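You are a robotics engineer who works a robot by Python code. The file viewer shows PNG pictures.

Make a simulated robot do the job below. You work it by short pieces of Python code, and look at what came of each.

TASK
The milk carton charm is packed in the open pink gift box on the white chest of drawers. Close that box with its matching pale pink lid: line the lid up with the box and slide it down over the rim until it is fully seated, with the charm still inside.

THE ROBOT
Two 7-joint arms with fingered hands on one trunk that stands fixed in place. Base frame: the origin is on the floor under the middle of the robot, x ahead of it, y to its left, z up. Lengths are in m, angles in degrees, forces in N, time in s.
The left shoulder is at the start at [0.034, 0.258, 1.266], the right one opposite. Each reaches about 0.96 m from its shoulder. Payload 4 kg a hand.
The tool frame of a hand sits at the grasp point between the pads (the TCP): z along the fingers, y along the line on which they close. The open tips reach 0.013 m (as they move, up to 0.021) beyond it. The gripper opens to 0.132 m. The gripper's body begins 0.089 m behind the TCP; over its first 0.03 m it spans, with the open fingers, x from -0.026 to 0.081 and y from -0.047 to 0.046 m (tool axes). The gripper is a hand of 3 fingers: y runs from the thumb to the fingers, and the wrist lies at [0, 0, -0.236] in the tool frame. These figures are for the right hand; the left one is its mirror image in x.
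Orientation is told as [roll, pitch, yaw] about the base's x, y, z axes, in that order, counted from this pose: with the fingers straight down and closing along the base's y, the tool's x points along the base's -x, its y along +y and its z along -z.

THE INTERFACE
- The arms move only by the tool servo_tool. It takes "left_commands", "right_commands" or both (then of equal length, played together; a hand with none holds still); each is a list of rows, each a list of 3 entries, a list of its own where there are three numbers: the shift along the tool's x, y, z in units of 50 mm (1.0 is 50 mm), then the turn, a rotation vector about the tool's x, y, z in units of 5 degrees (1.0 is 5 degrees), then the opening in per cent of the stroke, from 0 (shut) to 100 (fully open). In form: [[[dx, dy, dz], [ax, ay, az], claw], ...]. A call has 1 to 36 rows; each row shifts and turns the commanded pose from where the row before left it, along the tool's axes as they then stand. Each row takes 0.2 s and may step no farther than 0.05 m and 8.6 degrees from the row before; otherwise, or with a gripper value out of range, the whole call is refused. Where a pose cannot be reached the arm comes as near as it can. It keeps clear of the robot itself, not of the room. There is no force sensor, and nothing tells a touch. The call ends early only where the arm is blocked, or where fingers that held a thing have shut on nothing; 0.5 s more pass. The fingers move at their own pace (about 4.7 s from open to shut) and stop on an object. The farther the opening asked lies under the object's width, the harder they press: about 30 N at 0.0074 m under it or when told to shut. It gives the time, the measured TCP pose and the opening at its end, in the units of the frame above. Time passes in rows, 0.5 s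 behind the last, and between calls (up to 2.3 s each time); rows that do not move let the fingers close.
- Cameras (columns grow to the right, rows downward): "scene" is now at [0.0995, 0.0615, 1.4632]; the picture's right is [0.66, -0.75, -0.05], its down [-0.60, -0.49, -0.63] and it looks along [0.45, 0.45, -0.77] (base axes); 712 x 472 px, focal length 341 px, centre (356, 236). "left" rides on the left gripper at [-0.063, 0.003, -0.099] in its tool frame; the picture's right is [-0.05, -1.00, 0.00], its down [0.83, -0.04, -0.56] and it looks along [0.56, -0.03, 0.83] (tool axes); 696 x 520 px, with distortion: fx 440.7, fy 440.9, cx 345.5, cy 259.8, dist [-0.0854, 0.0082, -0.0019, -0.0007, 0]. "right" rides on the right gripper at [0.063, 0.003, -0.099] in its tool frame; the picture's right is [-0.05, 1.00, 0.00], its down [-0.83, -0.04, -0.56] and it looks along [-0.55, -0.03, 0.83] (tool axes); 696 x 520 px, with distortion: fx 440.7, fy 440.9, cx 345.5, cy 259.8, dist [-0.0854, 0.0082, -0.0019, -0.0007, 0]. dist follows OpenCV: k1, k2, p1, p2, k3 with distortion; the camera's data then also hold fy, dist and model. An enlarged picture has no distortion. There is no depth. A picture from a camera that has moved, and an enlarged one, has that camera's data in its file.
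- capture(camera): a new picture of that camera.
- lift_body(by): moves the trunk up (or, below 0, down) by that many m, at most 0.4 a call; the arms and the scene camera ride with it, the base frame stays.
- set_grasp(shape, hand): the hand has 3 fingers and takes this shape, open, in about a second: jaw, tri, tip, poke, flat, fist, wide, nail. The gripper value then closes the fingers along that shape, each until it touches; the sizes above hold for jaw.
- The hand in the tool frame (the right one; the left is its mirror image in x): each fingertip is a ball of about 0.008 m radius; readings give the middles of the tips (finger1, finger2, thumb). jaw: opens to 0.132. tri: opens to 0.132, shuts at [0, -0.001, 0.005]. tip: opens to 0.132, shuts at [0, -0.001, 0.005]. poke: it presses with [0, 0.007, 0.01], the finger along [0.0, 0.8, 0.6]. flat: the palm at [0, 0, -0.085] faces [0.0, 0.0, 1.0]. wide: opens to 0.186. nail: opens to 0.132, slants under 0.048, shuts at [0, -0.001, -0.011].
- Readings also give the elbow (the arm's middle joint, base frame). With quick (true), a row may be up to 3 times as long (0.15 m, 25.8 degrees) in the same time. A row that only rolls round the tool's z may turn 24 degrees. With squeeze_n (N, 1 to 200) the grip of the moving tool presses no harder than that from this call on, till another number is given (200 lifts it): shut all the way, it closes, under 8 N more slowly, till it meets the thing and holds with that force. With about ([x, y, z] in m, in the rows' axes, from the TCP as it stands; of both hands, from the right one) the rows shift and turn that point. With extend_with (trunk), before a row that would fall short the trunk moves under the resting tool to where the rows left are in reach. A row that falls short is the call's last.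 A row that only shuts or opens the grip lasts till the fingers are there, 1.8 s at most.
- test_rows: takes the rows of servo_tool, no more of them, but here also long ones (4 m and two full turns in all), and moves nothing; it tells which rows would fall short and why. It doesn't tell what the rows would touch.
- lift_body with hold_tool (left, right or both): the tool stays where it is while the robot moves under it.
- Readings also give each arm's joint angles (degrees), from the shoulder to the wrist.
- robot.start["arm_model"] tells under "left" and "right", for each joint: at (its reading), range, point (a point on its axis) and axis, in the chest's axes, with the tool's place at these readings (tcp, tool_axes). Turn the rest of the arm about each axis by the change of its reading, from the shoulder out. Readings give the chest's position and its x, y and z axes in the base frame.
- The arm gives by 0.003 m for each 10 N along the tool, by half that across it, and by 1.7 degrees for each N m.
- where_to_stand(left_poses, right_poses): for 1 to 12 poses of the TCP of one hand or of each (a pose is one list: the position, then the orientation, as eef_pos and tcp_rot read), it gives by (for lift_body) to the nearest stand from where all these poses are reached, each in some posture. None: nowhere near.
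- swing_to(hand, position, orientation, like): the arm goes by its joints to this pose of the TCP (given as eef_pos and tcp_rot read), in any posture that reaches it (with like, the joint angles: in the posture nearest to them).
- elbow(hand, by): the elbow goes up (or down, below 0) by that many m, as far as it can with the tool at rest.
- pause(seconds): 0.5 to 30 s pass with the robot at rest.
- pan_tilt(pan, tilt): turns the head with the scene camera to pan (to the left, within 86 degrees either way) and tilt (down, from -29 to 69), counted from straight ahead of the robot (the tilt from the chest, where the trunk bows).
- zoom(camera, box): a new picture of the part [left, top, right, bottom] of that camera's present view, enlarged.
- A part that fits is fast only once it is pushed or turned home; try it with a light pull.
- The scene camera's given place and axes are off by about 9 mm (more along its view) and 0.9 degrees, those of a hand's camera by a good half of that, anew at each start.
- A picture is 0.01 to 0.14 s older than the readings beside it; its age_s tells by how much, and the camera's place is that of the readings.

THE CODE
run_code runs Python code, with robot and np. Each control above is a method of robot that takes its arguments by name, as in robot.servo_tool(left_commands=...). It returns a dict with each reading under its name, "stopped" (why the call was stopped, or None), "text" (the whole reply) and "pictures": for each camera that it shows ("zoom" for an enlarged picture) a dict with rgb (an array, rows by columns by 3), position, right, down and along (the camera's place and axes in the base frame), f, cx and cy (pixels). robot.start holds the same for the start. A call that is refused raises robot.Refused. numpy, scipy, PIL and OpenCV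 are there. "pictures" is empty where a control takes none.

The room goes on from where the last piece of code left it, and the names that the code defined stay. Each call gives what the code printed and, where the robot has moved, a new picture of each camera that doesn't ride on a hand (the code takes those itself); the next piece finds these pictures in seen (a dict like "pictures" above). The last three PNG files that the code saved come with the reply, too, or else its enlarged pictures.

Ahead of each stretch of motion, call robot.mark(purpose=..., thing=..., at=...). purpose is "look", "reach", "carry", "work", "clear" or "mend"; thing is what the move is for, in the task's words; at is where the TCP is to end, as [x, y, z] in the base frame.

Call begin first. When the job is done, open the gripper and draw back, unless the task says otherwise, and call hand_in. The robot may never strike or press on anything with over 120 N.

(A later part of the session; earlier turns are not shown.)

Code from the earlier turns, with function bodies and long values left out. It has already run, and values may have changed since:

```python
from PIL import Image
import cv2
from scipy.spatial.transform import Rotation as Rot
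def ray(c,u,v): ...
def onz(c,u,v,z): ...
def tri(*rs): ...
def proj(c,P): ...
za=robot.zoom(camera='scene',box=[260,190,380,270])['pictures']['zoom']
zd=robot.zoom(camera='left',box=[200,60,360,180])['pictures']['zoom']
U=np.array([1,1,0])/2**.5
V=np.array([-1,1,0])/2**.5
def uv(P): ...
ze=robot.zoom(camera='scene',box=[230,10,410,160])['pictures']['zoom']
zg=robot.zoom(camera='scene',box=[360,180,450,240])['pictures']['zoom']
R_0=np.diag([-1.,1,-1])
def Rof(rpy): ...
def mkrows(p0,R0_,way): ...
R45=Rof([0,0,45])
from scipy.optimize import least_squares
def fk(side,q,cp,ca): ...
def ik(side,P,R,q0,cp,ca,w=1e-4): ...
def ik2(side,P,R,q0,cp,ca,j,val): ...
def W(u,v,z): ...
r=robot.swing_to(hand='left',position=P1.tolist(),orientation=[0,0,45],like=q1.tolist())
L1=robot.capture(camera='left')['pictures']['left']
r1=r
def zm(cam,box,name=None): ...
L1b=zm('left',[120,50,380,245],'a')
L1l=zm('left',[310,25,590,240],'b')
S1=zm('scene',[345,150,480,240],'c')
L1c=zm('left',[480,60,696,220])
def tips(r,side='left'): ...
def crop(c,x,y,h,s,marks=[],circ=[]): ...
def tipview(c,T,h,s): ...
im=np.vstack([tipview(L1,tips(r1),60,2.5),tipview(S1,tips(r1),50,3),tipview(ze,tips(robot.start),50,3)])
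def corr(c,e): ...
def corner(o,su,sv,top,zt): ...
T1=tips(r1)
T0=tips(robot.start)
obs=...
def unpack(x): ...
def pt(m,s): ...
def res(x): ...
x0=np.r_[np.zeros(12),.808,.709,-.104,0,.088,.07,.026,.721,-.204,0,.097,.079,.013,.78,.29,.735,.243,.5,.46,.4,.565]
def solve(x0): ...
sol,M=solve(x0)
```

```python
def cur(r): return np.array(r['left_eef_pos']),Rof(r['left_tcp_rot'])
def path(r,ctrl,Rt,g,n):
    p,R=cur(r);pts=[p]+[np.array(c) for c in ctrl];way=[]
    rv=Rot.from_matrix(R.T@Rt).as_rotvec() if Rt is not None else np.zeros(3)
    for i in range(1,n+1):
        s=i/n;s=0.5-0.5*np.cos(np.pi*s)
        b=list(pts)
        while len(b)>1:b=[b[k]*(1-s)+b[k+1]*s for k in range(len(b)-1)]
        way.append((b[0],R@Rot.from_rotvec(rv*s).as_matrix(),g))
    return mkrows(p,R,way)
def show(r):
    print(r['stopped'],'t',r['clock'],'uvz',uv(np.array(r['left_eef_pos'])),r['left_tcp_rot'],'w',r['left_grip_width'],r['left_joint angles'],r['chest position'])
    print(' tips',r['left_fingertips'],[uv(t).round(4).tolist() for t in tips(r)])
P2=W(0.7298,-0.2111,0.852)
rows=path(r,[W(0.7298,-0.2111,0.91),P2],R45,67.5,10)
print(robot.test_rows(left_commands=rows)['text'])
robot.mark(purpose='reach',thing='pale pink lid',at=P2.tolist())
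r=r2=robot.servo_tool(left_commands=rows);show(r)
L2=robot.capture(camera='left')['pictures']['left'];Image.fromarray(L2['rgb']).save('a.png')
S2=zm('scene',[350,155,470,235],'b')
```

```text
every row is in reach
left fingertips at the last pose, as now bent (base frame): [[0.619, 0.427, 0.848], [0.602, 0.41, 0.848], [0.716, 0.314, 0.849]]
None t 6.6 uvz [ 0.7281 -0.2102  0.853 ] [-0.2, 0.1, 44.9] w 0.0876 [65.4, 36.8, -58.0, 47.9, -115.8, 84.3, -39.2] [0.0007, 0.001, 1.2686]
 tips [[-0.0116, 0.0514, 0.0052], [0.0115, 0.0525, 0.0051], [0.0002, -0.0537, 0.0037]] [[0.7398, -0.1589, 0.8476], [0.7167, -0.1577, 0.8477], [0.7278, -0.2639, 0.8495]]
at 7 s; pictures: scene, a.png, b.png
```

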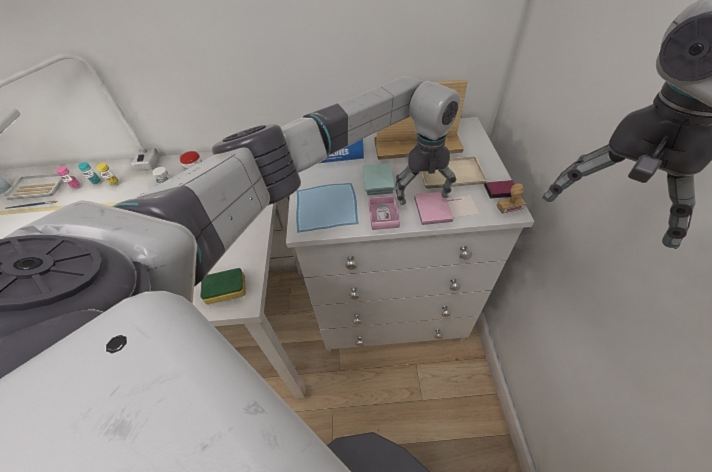

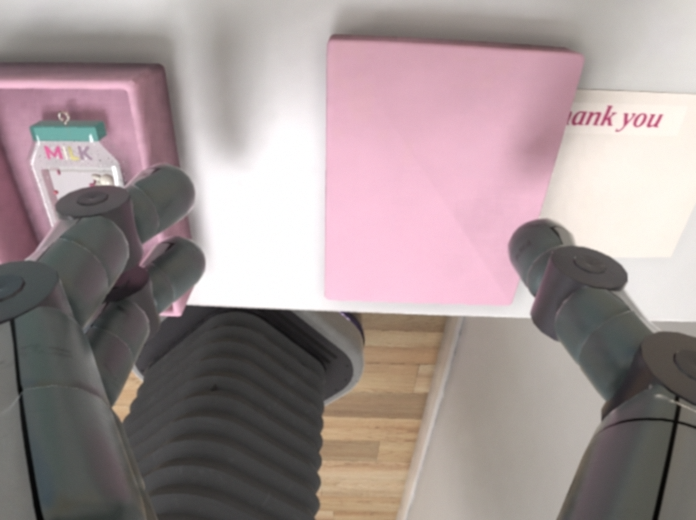

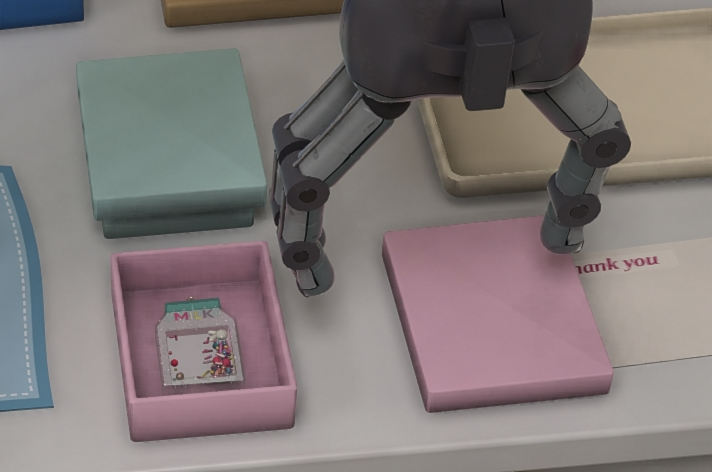

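```python
L2l=zm('left',[260,15,660,325],'a')
L2b=zm('left',[0,40,240,220],'b')
S2g=zm('scene',[365,175,470,245],'c')
def overlay(c,k,objs,M,name,s=1):
    im=c['rgb'].copy();cc=corr(c,M[k])
    if s!=1: im=cv2.resize(im,None,fx=s,fy=s,interpolation=cv2.INTER_CUBIC)
    for o,z0 in objs:
        for tp in (0,1):
            C=[corner(o,a,b,tp,z0) for a,b in ((1,1),(1,-1),(-1,-1),(-1,1),(1,1))]
            P=np.vstack([np.linspace(C[i],C[i+1],12) for i in range(4)])
            cv2.polylines(im,[(proj(cc,P)*s*16).astype(np.int32)],False,(0,160,0) if tp else (0,0,255),1,cv2.LINE_AA,4)
    Image.fromarray(im).save(name+'.png')
c=corr(L2,M['L'])
print([uv(onz(c,*q,M['zt']+.0136)) for q in ((328,39),(585,55),(512,305),(325,298))])
print(uv(onz(c,137,80,M['zt']+.025)),uv(corner(M['box'],1,-1,1,M['zt'])))
```

```text
[array([ 0.7754, -0.201 ,  0.8133]), array([ 0.7763, -0.28  ,  0.8133]), array([ 0.6772, -0.2821,  0.8133]), array([ 0.6774, -0.2025,  0.8133])]
[ 0.7641 -0.1464  0.8247] [ 0.7641 -0.1462  0.8247]
at 7 s; pictures: a.png, b.png, c.png
```

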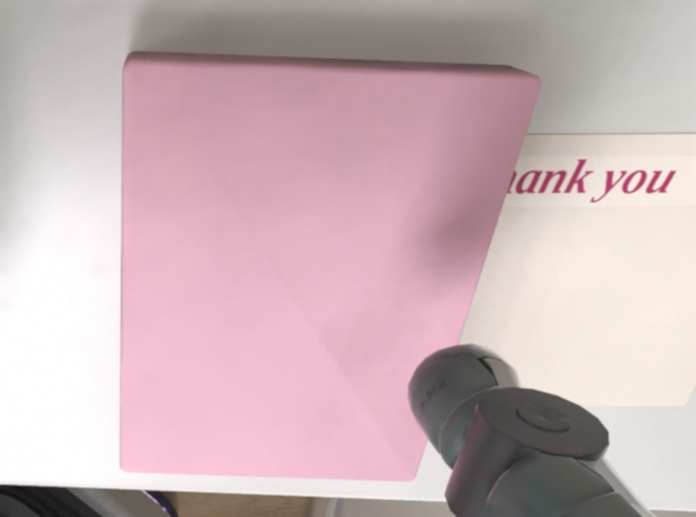

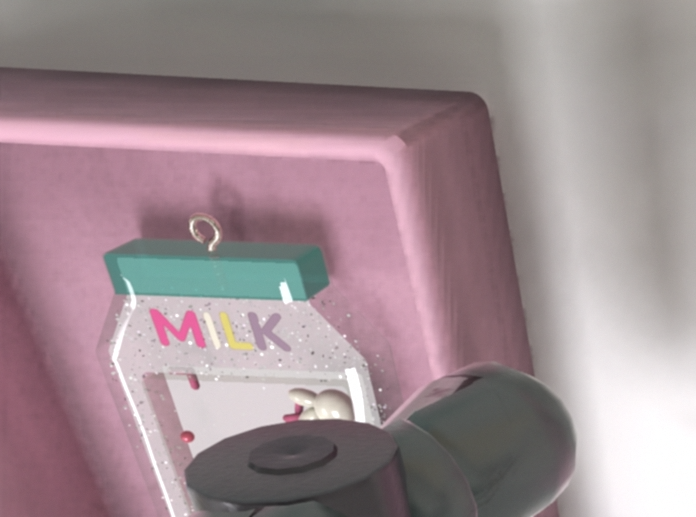

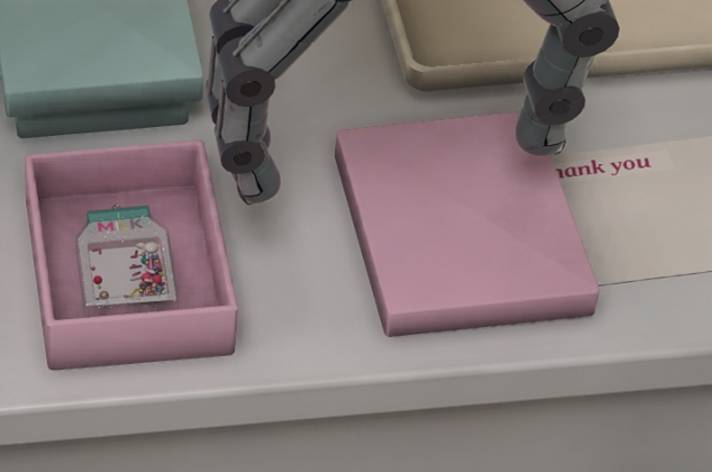

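```python
def unpack(x):
    m=dict(S=x[0:6],L=x[6:12],zt=x[12],box=x[13:19],lid=x[19:25],tab=x[25:33].reshape(-1,2))
    m['lid2']=np.r_[x[33:36],x[22:25]];m['free']=x[36:39].reshape(-1,3)
    return m
def pt(m,s):
    if s[0]=='fix': return s[1]
    if s[0]=='free': return m['free'][s[1]]
    if s[0]=='tab': return np.r_[m['tab'][s[1]],m['zt']+0.0005]
    return corner(m[s[0]],*s[1:],m['zt'])
for (su,sv,tp,q) in [(1,1,1,(123,63)),(1,-1,1,(543,76)),(-1,-1,1,(413,481)),(-1,1,1,(119,471)),(1,1,0,(126,50)),(1,-1,0,(513,65))]: obs.append(('L',L2l,('lid2',su,sv,tp),q,2.5))
for (su,sv,tp,q) in [(1,1,1,(337,130)),(-1,-1,1,(599,290)),(-1,1,1,(387,311)),(-1,1,0,(386,337)),(-1,-1,0,(595,315))]: obs.append(('S',S2g,('lid2',su,sv,tp),q,2))
obs+=[('L',L2b,('box',1,-1,1),(410,134),5),('L',L2b,('box',1,-1,0),(487,91),4),
      ('L',L2b,('free',0),(205,230),2),('L',L1b,('free',0),(361.5,136),1.5),('S',S2g,('free',0),(115,207),2)]
sol,M=solve(np.r_[sol.x[:33],.7266,-.2414,0,W(.74,-.11,.81)])
overlay(L2l,'L',[(M['lid2'],M['zt'])],M,'a',1.5)
overlay(S2g,'S',[(M['lid2'],M['zt']),(M['box'],M['zt'])],M,'b',1.5)
im=np.vstack([tipview(corr(L2,M['L']),tips(r2),60,2.5),tipview(corr(S2g,M['S']),tips(r2),50,3)])
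Image.fromarray(im).save('c.png')
```

```text
S [0.0016 0.0014 0.0109 0.0049 0.0052 0.004 ] +- [0.0029 0.0029 0.0023 0.0035 0.0034 0.0023]
L [-0.0003 -0.0002 -0.0048 -0.0038 -0.0045 -0.0013] +- [0.0007 0.0005 0.0006 0.0023 0.0029 0.0025]
zt 0.7998372064169396 +- 0.0007900838635715704
box [ 0.7193 -0.1108 -0.0011  0.0897  0.0705  0.0248] +- [0.0005 0.0004 0.0038 0.0005 0.0003 0.0005]
lid [ 0.7296 -0.211   0.0022  0.0984  0.0793  0.0137] +- [0.0006 0.0005 0.004  0.0004 0.0003 0.0004]
lid2 [ 0.7266 -0.2412  0.0158  0.0984  0.0793  0.0137] +- [0.0005 0.0005 0.0044 0.0004 0.0003 0.0004]
free [[0.6064 0.4511 0.8074]] +- [[0.0006 0.0005 0.0008]]
rms 0.5654906257880109 2.2948513289513244
[165.7851 192.1392]
[175.2946 262.0602]
[535.0171 248.8851]
[250.1701 137.054 ]
[256.6672 180.3889]
[536.6448 132.4868]
at 7 s; pictures: a.png, b.png, c.png
```

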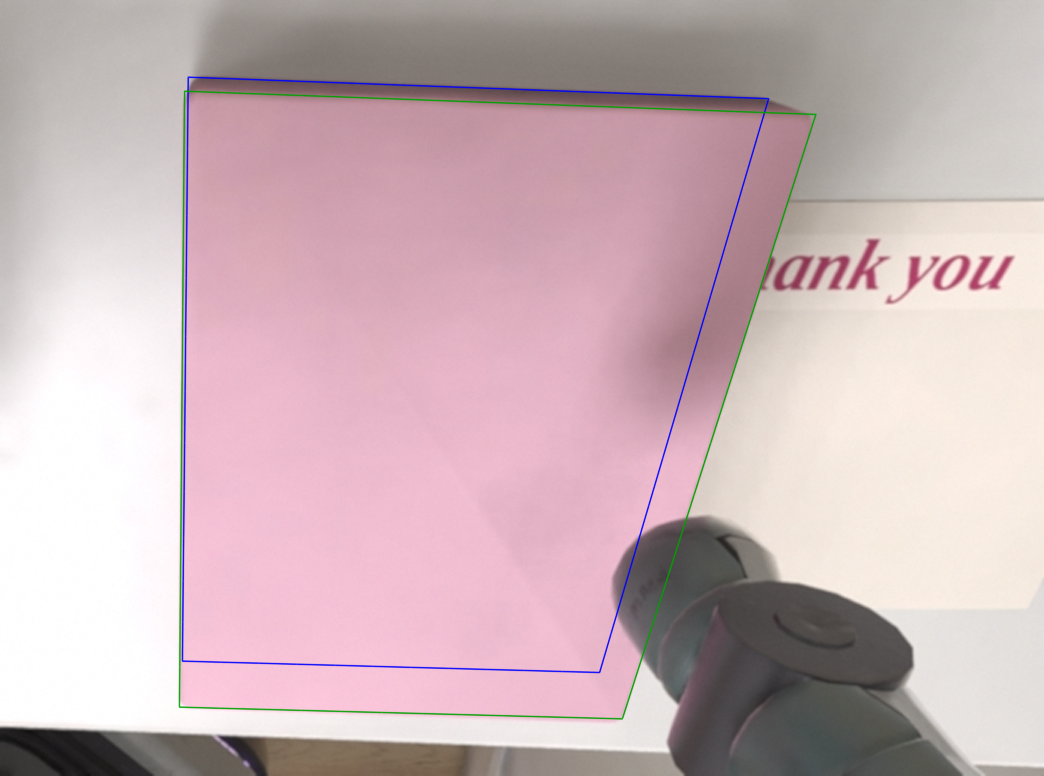

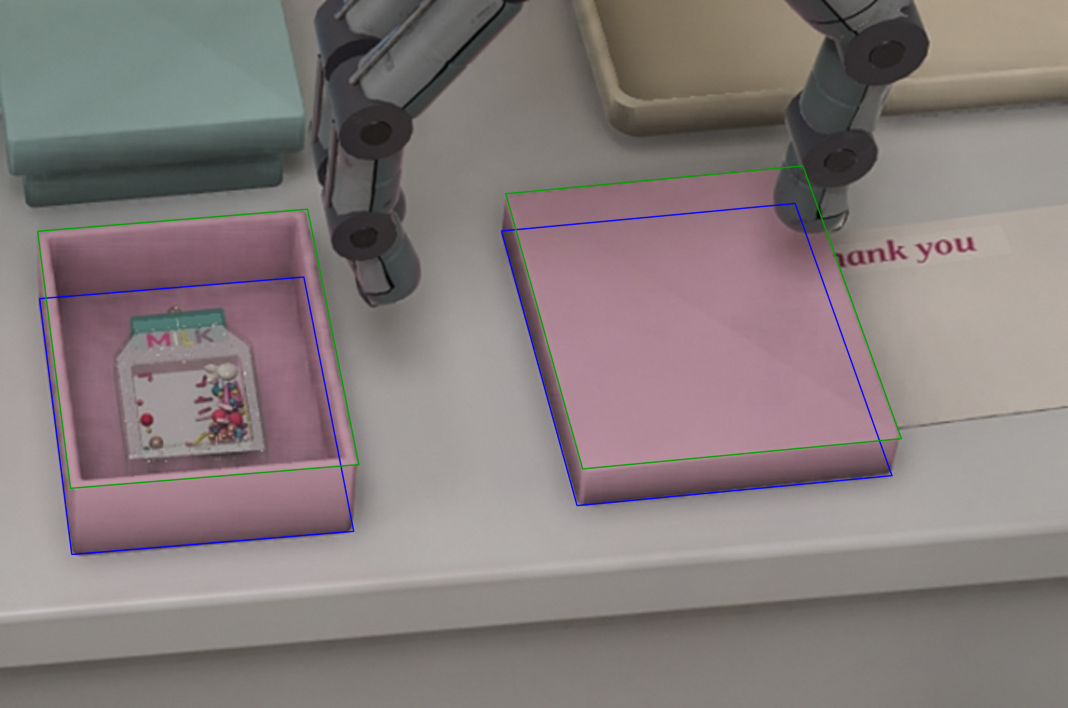

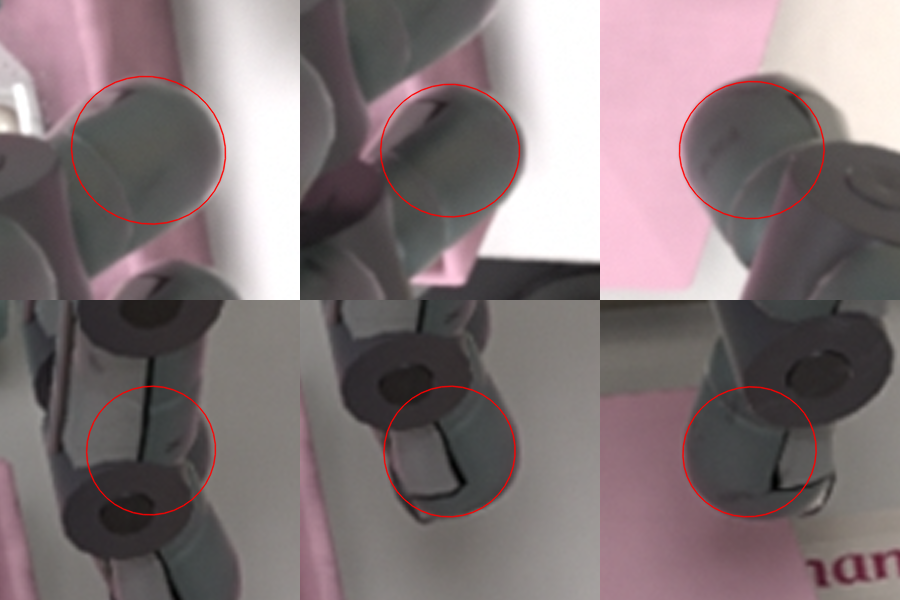

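```python
P3=W(0.7266,-0.2409,0.8141)
rows=path(r,[W(0.7266,-0.2409,0.853),W(0.7266,-0.2409,0.85),P3],Rof([0,0,45.9]),67.5,10)
t=robot.test_rows(left_commands=rows)['text'];print(t)
assert 'every row' in t
robot.mark(purpose='reach',thing='pale pink lid',at=P3.tolist())
r=r3=robot.servo_tool(left_commands=rows);show(r)
L3=robot.capture(camera='left')['pictures']['left']
S3=zm('scene',[365,175,470,245])
overlay(L3,'L',[(M['lid2'],M['zt'])],M,'a',1.5)
overlay(S3,'S',[(M['lid2'],M['zt']),(M['box'],M['zt'])],M,'b',1.5)
```

```text
every row is in reach
left fingertips at the last pose, as now bent (base frame): [[0.655, 0.389, 0.809], [0.638, 0.372, 0.809], [0.723, 0.307, 0.81]]
None t 9.0 uvz [ 0.7271 -0.2399  0.8147] [0.1, -0.1, 45.9] w 0.088 [66.5, 28.3, -59.0, 34.9, -117.7, 79.4, -41.5] [-0.0001, 0.0023, 1.2681]
 tips [[-0.0116, 0.0514, 0.0052], [0.0115, 0.0525, 0.0051], [0.0002, -0.0537, 0.0037]] [[0.7379, -0.1883, 0.8096], [0.7148, -0.1876, 0.8097], [0.7278, -0.2936, 0.8109]]
at 9 s; pictures: scene, a.png, b.png
```

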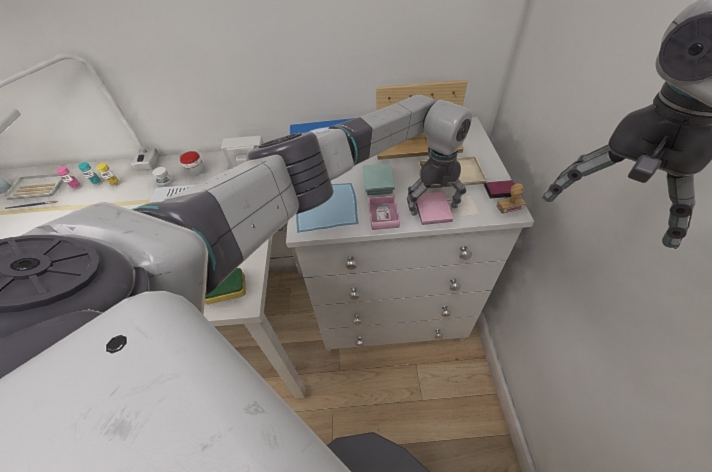

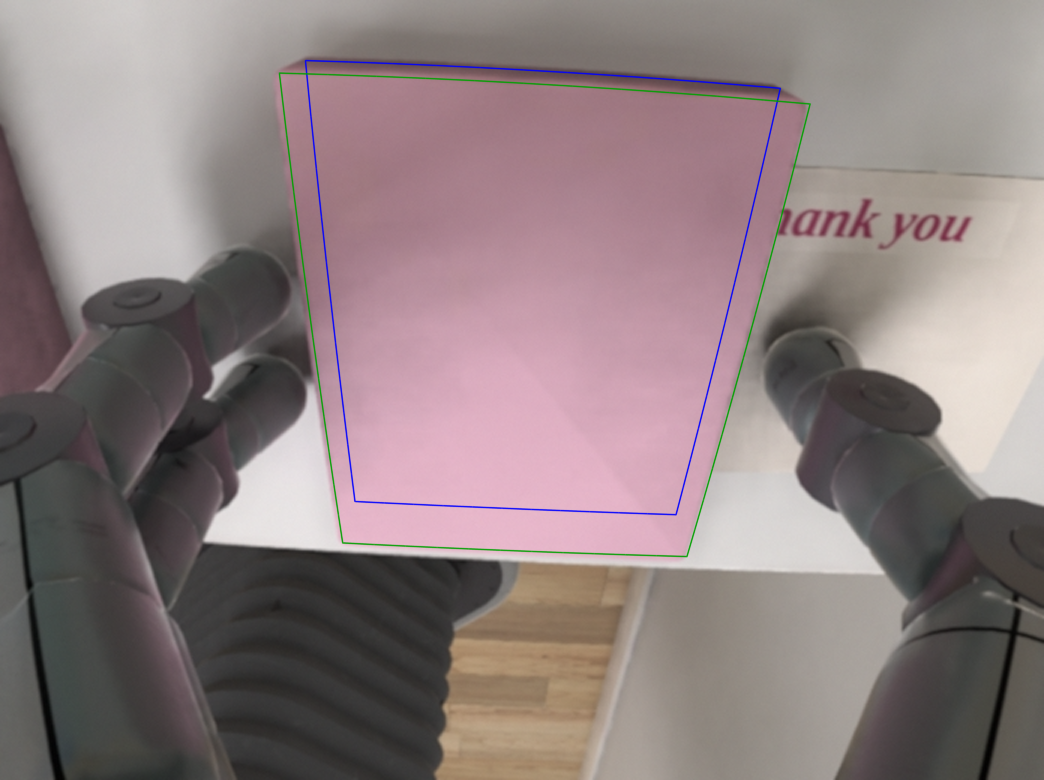

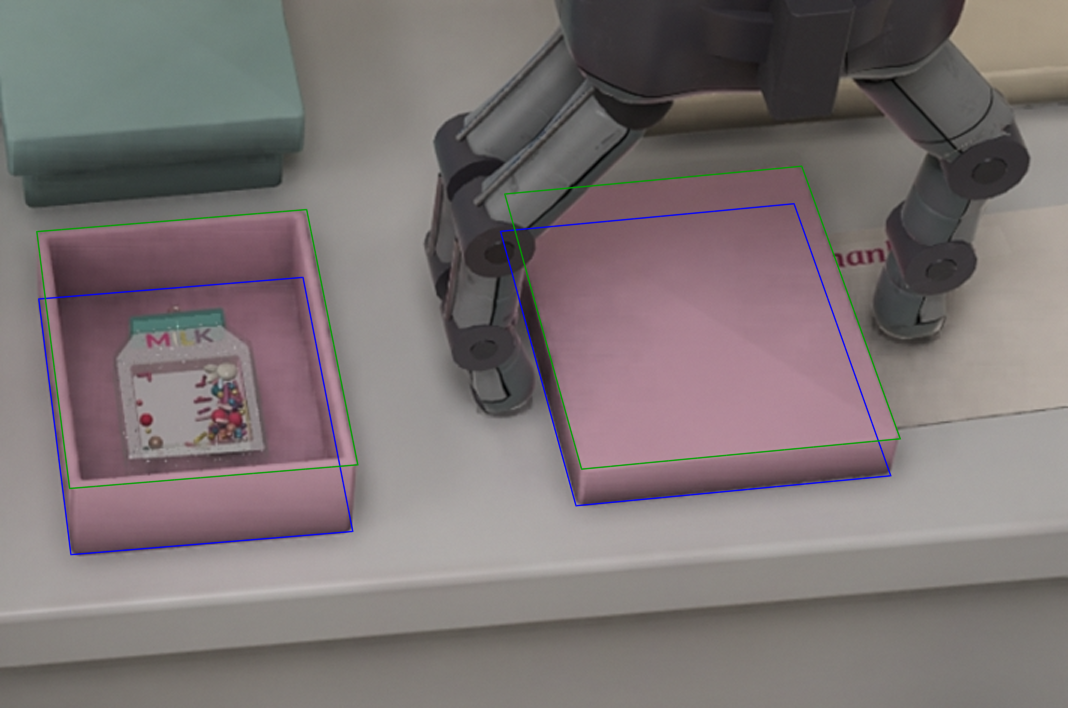

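```python
robot.mark(purpose='reach',thing='pale pink lid',at=P3.tolist())
r=r4=robot.servo_tool(left_commands=[[[0,0,0],[0,0,0],0]],squeeze_n=10);show(r)
L4=robot.capture(camera='left')['pictures']['left']
S4=zm('scene',[365,175,470,245])
overlay(L4,'L',[(M['lid2'],M['zt'])],M,'a',1.5)
overlay(S4,'S',[(M['lid2'],M['zt']),(M['box'],M['zt'])],M,'b',1.5)
```

```text
None t 10.5 uvz [ 0.7275 -0.2399  0.8149] [0.1, -0.1, 45.9] w 0.0741 [66.6, 28.3, -59.0, 35.0, -117.7, 79.4, -41.5] [-0.0001, 0.0024, 1.2681]
 tips [[-0.0127, 0.0427, 0.0056], [0.0129, 0.0448, 0.0055], [0.0001, -0.0467, 0.0045]] [[0.7395, -0.1969, 0.8094], [0.7139, -0.1952, 0.8095], [0.7281, -0.2865, 0.8103]]
at 11 s; pictures: scene, a.png, b.png
```

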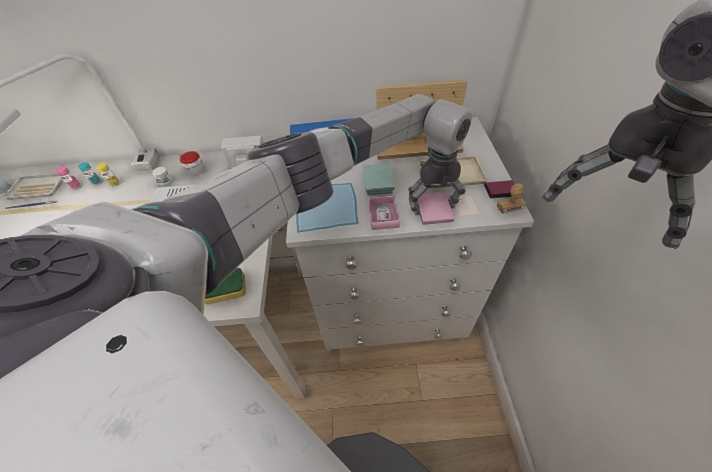

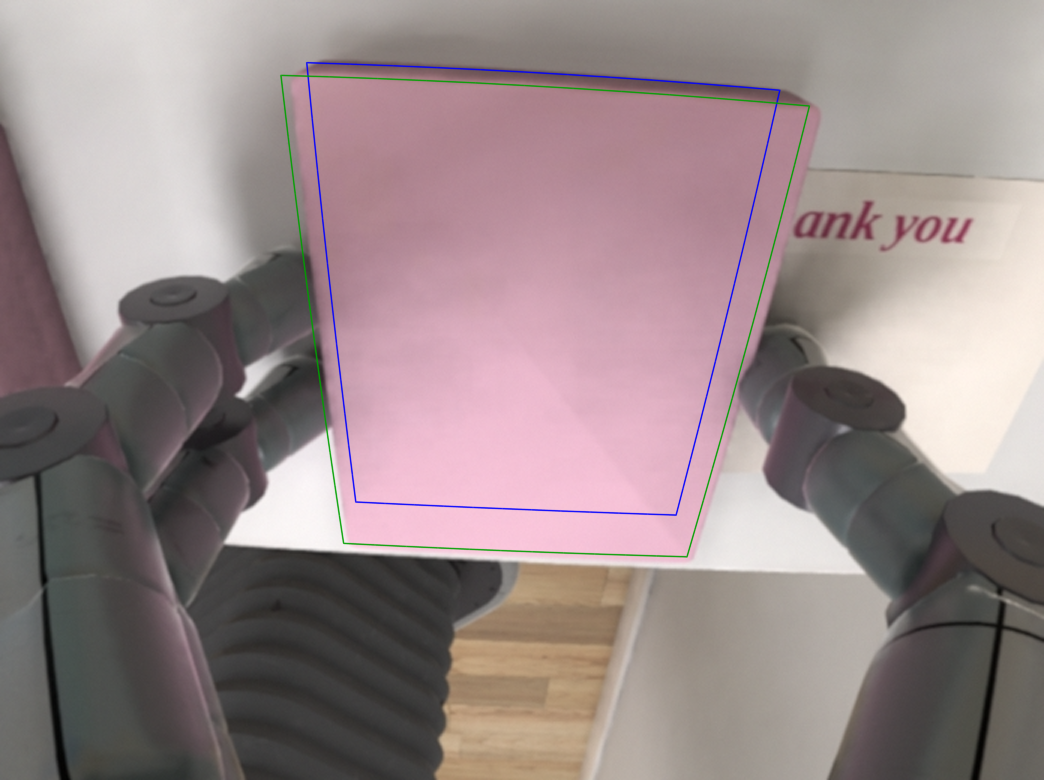

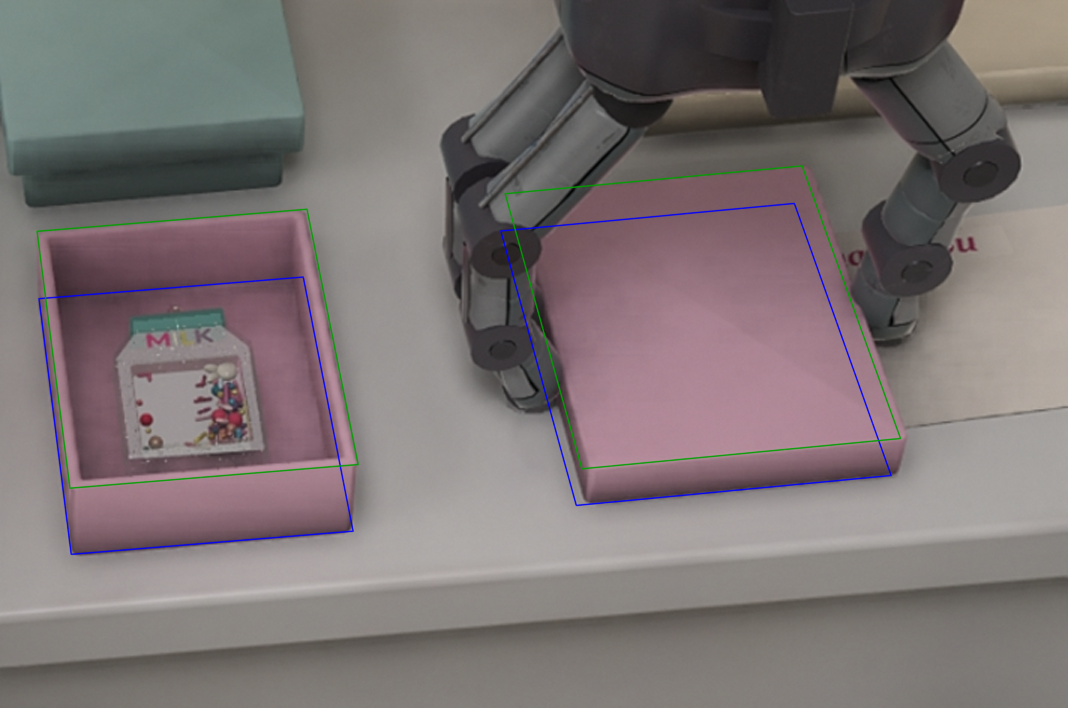

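```python
P5=W(0.7206,-0.1076,0.856)
rows=path(r,[W(0.7275,-0.2399,0.885),W(0.7206,-0.1076,0.885),P5],Rof([0,0,45.1]),0,15)
t=robot.test_rows(left_commands=rows)['text'];print(t)
assert 'every row' in t
robot.mark(purpose='carry',thing='pale pink lid',at=P5.tolist())
r=r5=robot.servo_tool(left_commands=rows);show(r)
L5=robot.capture(camera='left')['pictures']['left']
S5=zm('scene',[335,165,440,235])
L5z=zm('left',[130,10,630,400],'c')
overlay(L5,'L',[(M['box'],M['zt'])],M,'a',1.5)
overlay(S5,'S',[(M['box'],M['zt'])],M,'b',1.5)
```

```text
every row is in reach
left fingertips at the last pose, as now bent (base frame): [[0.563, 0.472, 0.851], [0.545, 0.456, 0.851], [0.619, 0.399, 0.851]]
None t 13.9 uvz [ 0.7184 -0.1079  0.8556] [0.6, 0.3, 45.5] w 0.0739 [57.5, 53.9, -57.3, 67.1, -109.9, 83.9, -36.4] [0.0012, 0.0039, 1.2678]
 tips [[-0.0127, 0.0427, 0.0056], [0.0117, 0.044, 0.0048], [0.0001, -0.0467, 0.0045]] [[0.7307, -0.065, 0.8504], [0.7063, -0.064, 0.8513], [0.7187, -0.1546, 0.8506]]
at 14 s; pictures: scene, c.png, a.png, b.png
```

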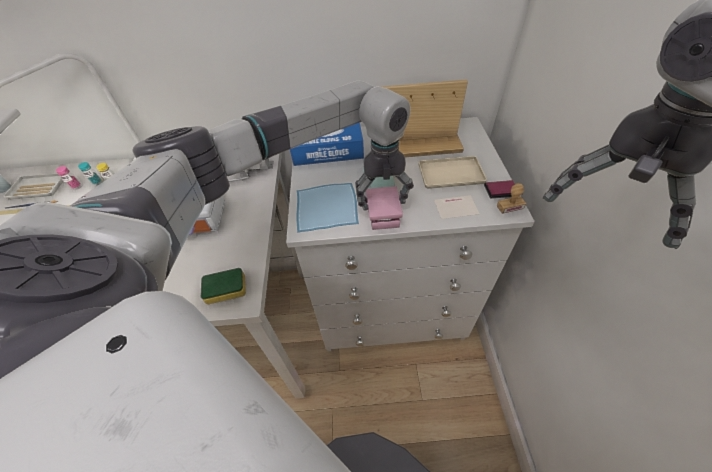

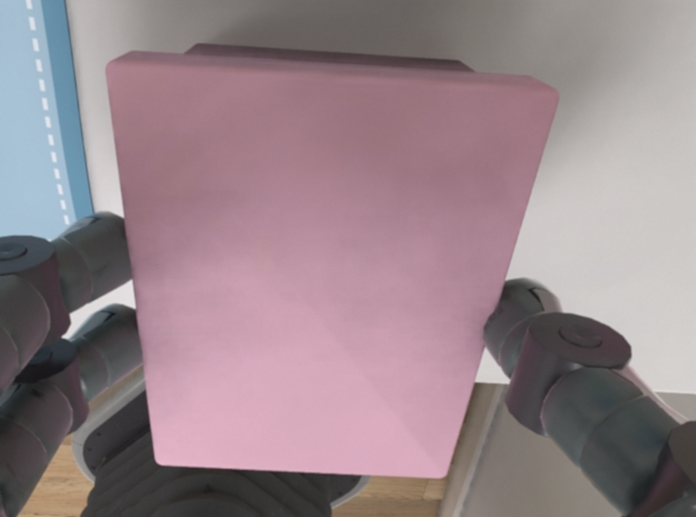

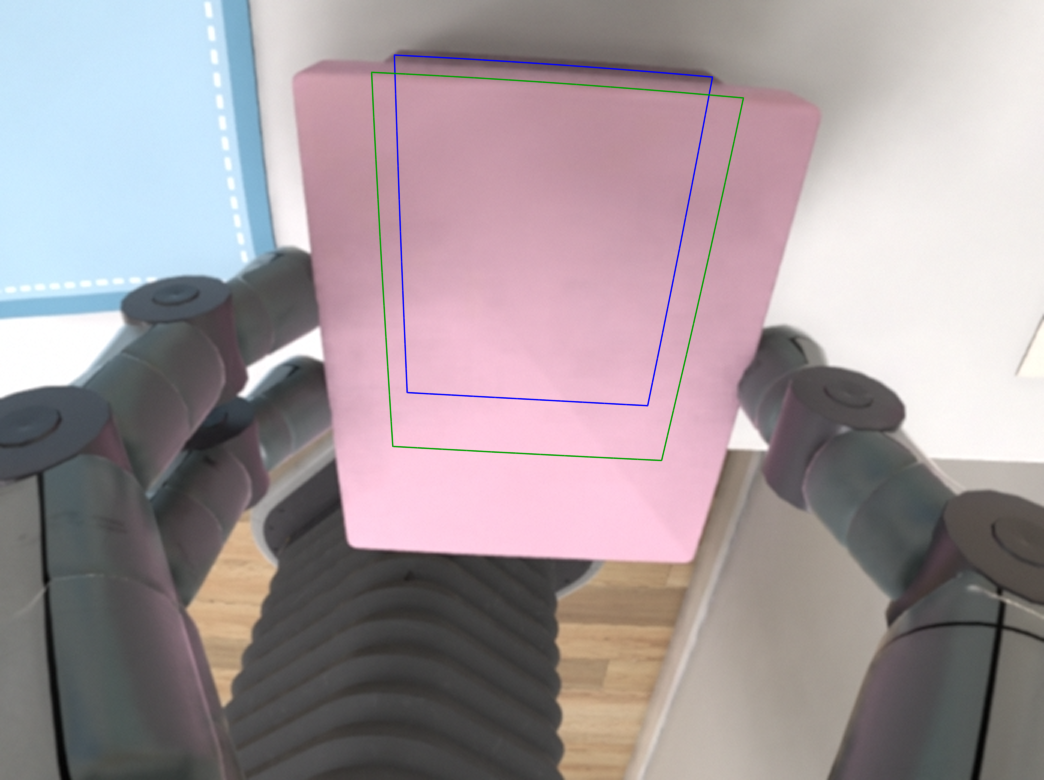

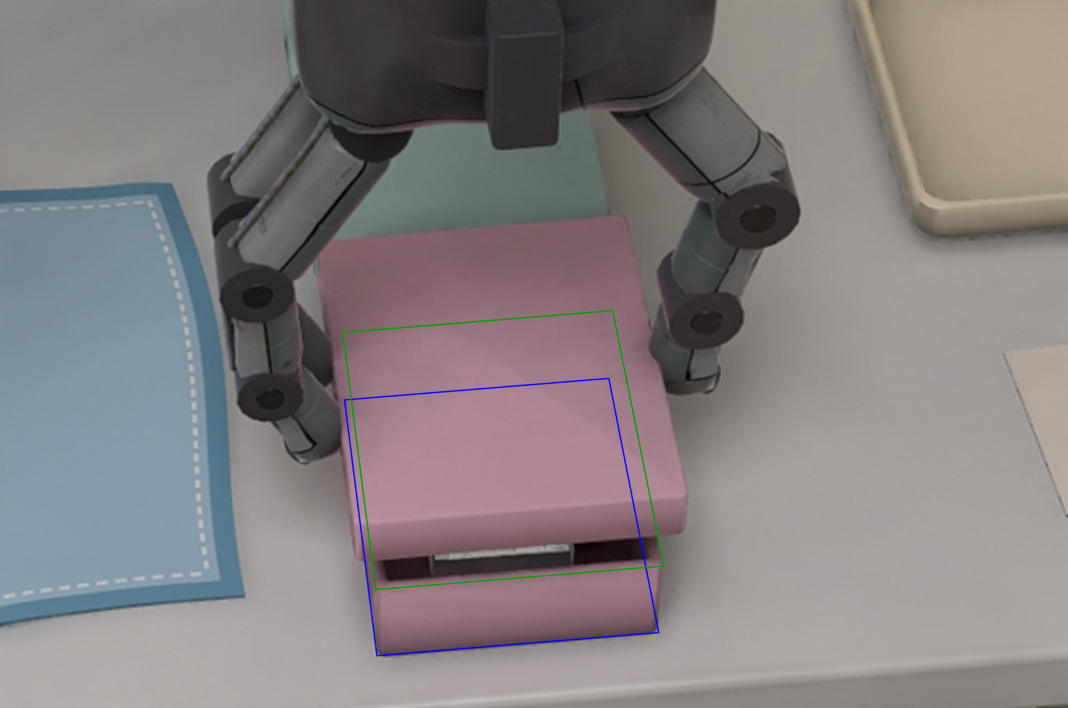

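```python
Ruv=np.stack([U,V,[0,0,1.]],1)
def lc(x,su,sv,tp,dims):
    R=Ruv@Rot.from_rotvec(x[3:6]).as_matrix()
    return W(*x[:3])+R@np.array([su*dims[0]/2,sv*dims[1]/2,(tp-1)*dims[2]])
lo=[('L',L5z,s,q,2) for s,q in [((1,1,1),(106,63)),((1,-1,1),(561,91)),((-1,-1,1),(445,479)),((-1,1,1),(156,465)),((1,1,0),(128,50)),((1,-1,0),(531,75))]]
lo+=[('S',S5,s,np.array(q)/1.5,1.2) for s,q in [((1,1,1),(317,241)),((1,-1,1),(625,214)),((-1,-1,1),(689,496)),((-1,1,1),(356,524)),((-1,1,0),(357,561)),((-1,-1,0),(684,533))]]
def fitlid(lo,x0):
    f=lambda x:np.concatenate([(proj(corr(c,M[k]),lc(x,*s,M['lid'][3:]))[0]-q)/sg for k,c,s,q,sg in lo])
    s=least_squares(f,x0,x_scale=.01);sd=np.sqrt(np.diag(np.linalg.inv(s.jac.T@s.jac)))
    print('lid top centre',s.x[:3],'rot',np.degrees(s.x[3:]),'+-',sd[:3],np.degrees(sd[3:]),'rms',np.sqrt(np.mean(s.fun**2)));return s.x
xl=fitlid(lo,np.r_[.718,-.11,.855,0,0,0])
fitlid(lo[:6],xl);
print(M['box'])
c=corr(L5z,M['L']);print([uv(onz(c,*q,M['zt'])) for q in ((195,42),(464,60))],[uv(corner(M['box'],1,s,0,M['zt'])) for s in (1,-1)])
print('hand tilt in uv',np.degrees(Rot.from_matrix(Ruv.T@cur(r)[1]@R_0).as_rotvec()))
S5b=zm('scene',[362,200,412,233],'a')
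```

```text
lid top centre [ 0.7188 -0.1098  0.8542] rot [0.0398 0.5581 0.2657] +- [0.0001 0.0001 0.0002] [0.2981 0.2537 0.1198] rms 0.8251290715987354
lid top centre [ 0.7189 -0.1097  0.8543] rot [0.2548 1.0883 0.0537] +- [0.0002 0.0003 0.0004] [0.7571 0.4127 0.2162] rms 0.7206470681412697
[ 0.7193 -0.1108 -0.0011  0.0897  0.0705  0.0248]
[array([ 0.7655, -0.0762,  0.7998]), array([ 0.7654, -0.1457,  0.7998])] [array([ 0.7642, -0.0756,  0.7998]), array([ 0.7641, -0.1461,  0.7998])]
hand tilt in uv [0.5987 0.3026 0.4984]
at 14 s; pictures: a.png
```

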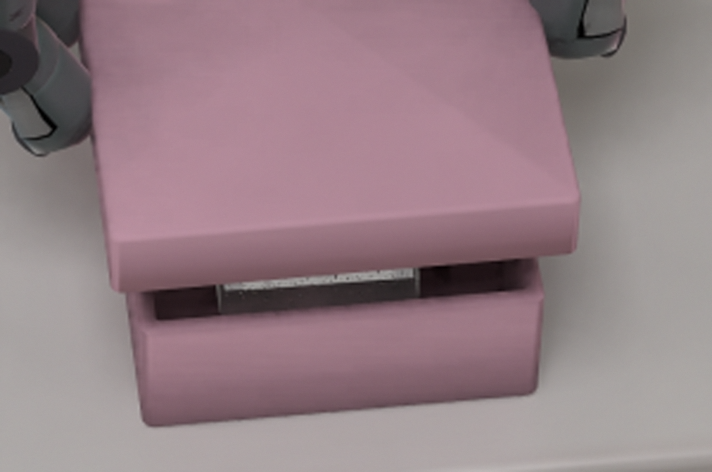

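```python
p,R=cur(r)
P6=p+W(0.0009,-0.0010,-0.0132)
R6=Rot.from_rotvec(Ruv@np.radians([-0.3,-0.5,-0.3])).as_matrix()@R
robot.mark(purpose='carry',thing='pale pink lid',at=P6.tolist())
r=r6=robot.servo_tool(left_commands=path(r,[P6],R6,0,5));show(r)
S6=zm('scene',[335,165,440,235],'a')
L6z=zm('left',[130,10,630,400],'b')
S6b=zm('scene',[362,200,412,233],'c')
def lidnow(r):
    p5,R5=cur(r5);p,R=cur(r);D=R@R5.T
    return np.r_[uv(p+D@(W(*xl[:3])-p5)),Rot.from_matrix(Ruv.T@D@Ruv@Rot.from_rotvec(xl[3:]).as_matrix()).as_rotvec()]
x=lidnow(r);print(x[:3],np.degrees(x[3:]))
c=corr(S6b,M['S'])
print([proj(c,lc(x,-1,s,t,M['lid'][3:]))[0] for t in (1,0) for s in (1,-1)],[proj(c,corner(M['box'],-1,s,0,M['zt']))[0] for s in (1,-1)])
```

```text
None t 15.1 uvz [ 0.7213 -0.1095  0.8433] [-0.2, -0.5, 44.8] w 0.0739 [56.5, 53.6, -57.5, 66.6, -110.4, 81.6, -36.9] [0.0012, 0.0039, 1.2678]
 tips [[-0.0127, 0.0427, 0.0056], [0.0117, 0.044, 0.0048], [0.0001, -0.0467, 0.0045]] [[0.7342, -0.0669, 0.8377], [0.7098, -0.0655, 0.8382], [0.7211, -0.1562, 0.839]]
[ 0.7217 -0.1114  0.8419] [-0.7565 -0.2424 -0.4393]
[array([115.8487, 277.1186]), array([581.195 , 237.2949]), array([118.1432, 330.2249]), array([577.5718, 290.9556])] [array([141.7674, 425.124 ]), array([538.6362, 392.6619])]
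at 15 s; pictures: scene, a.png, b.png, c.png
```

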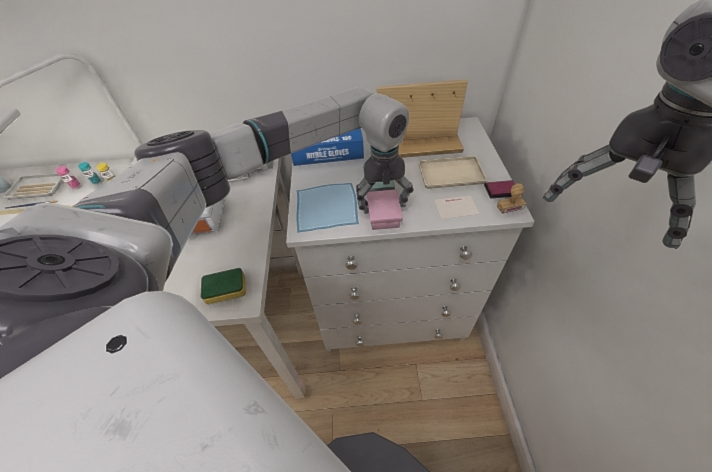

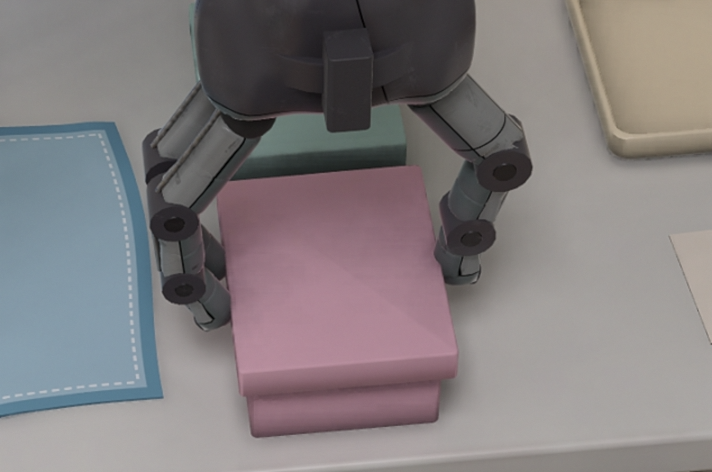

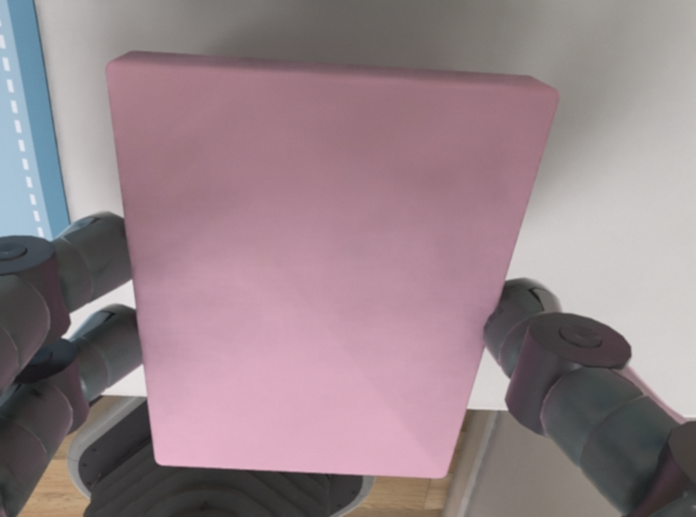

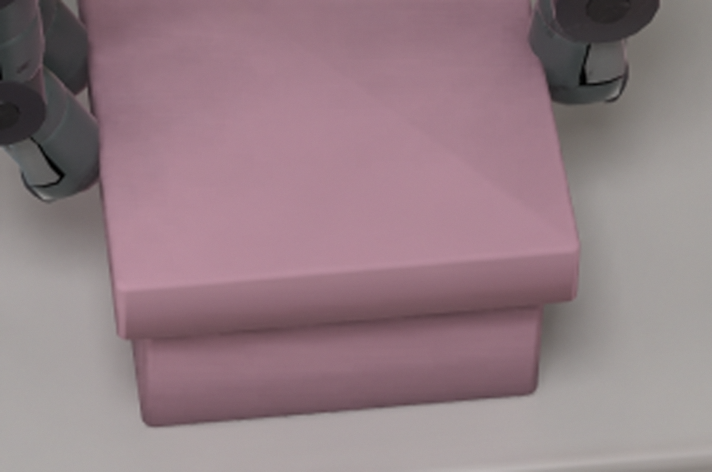

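```python
L6=robot.capture(camera='left')['pictures']['left']
L6d=zm('left',[0,0,260,195])
def rect(c,k,z,u0,u1,v0,v1,res=0.0002):
    us=np.arange(u1,u0,-res);vs=np.arange(v1,v0,-res)
    uu,vv=np.meshgrid(us,vs,indexing='ij')
    P=uu.reshape(-1,1)*U+vv.reshape(-1,1)*V+[0,0,z]
    q=proj(corr(c,M[k]),P).astype(np.float32).reshape(*uu.shape,2)
    return cv2.remap(c['rgb'],q[...,0],q[...,1],cv2.INTER_CUBIC)
ims=[rect(c,'L',M['zt']+.001,0.66,0.79,-0.06,-0.02) for c in (L1,L5,L6,L6d)]+[rect(S6,'S',M['zt']+.001,0.66,0.79,-0.06,-0.02)]
Image.fromarray(np.hstack(ims)).save('a.png')
def hp(i):
    g=i[...,0].astype(np.float32);return cv2.GaussianBlur(g,(0,0),1.5)-cv2.GaussianBlur(g,(0,0),8)
tp=hp(ims[0])[110:300,50:150]
for i in ims[1:]:
    m=cv2.matchTemplate(hp(i)[95:315,35:165],tp,cv2.TM_CCOEFF_NORMED);_,mx,_,l=cv2.minMaxLoc(m);print(mx,'du',-(l[1]-15)*.2,'dv',-(l[0]-15)*.2)
```

```text
0.9795602560043335 du 0.8 dv 0.0
0.9719008803367615 du 0.0 dv -0.2
0.9334157705307007 du 0.0 dv -0.4
0.7113024592399597 du -1.0 dv 0.6000000000000001
at 15 s; pictures: a.png
```

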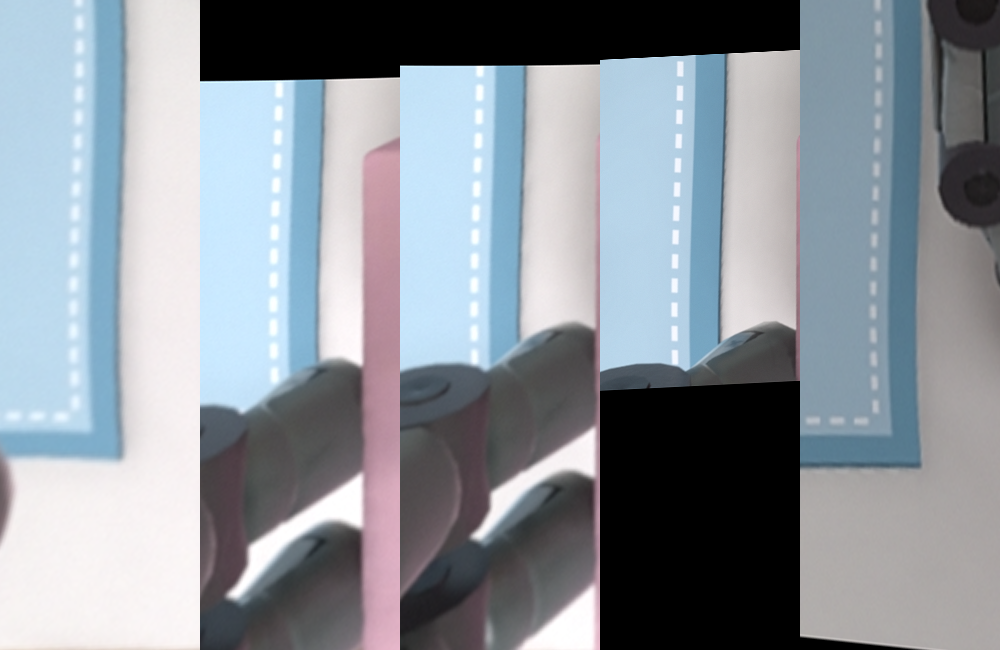

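```python
for c,rr in ((L1,r1),(L2,r2),(L3,r3),(L4,r4),(L5,r5),(L5z,r5),(L6z,r6),(L6,r6)):
    p,R=cur(rr);print(R.T@(c['position']-p),R.T@c['along'],R.T@c['right'])
lo6=[('L',L6z,s,q,2) for _,_,s,q,_ in lo[:6]]
lo6+=[('S',S6b,s,np.array(q),2.5) for s,q in [((-1,-1,1),(581,246)),((-1,1,1),(116,287)),((-1,1,0),(118,339)),((-1,-1,0),(578,299))]]
lo6+=[('S',S6,s,np.array(q),1.2) for s,q in [((1,1,1),(216,182)),((1,-1,1),(420,166))]]
x6=fitlid(lo6,xl);fitlid(lo6[:6],xl)
Image.fromarray(np.hstack([L5['rgb'],L6['rgb']])).save('a.png')
ims=[rect(c,'L',M['zt'],0.62,0.79,-0.30,-0.14,.0004) for c in (L1,L5,L6)]
Image.fromarray(np.hstack(ims)).save('b.png')
```

```text
[-0.0622  0.0043 -0.0982] [ 0.5556 -0.0282  0.8309] [-0.0522 -0.9987  0.0011]
[-0.062   0.004  -0.0993] [ 0.5542 -0.0285  0.8319] [-0.0519 -0.9987  0.0003]
[-0.0618  0.003  -0.0992] [ 0.5549 -0.0285  0.8314] [-0.052  -0.9986  0.0003]
[-0.0617  0.003  -0.0993] [ 0.5543 -0.0287  0.8318] [-0.0518 -0.9987 -0.0001]
[-0.0628  0.0044 -0.0987] [ 0.5533 -0.0305  0.8324] [-0.05   -0.9986 -0.0033]
[-0.0628  0.0044 -0.0987] [ 0.5533 -0.0305  0.8324] [-0.05   -0.9986 -0.0033]
[-0.0609  0.0038 -0.0992] [ 0.5529 -0.0298  0.8327] [-0.0544 -0.9985  0.0004]
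[-0.0609  0.0038 -0.0992] [ 0.5529 -0.0298  0.8327] [-0.0544 -0.9985  0.0004]
lid top centre [ 0.7197 -0.1114  0.8418] rot [-0.8316  0.1438 -0.4291] +- [0.0001 0.0001 0.0002] [0.304  0.2592 0.1201] rms 1.005395010836993
lid top centre [ 0.7199 -0.1119  0.8425] rot [-0.3232  0.2692 -0.3938] +- [0.0002 0.0003 0.0004] [0.7579 0.413  0.2129] rms 0.720647068138814
at 15 s; pictures: a.png, b.png
```

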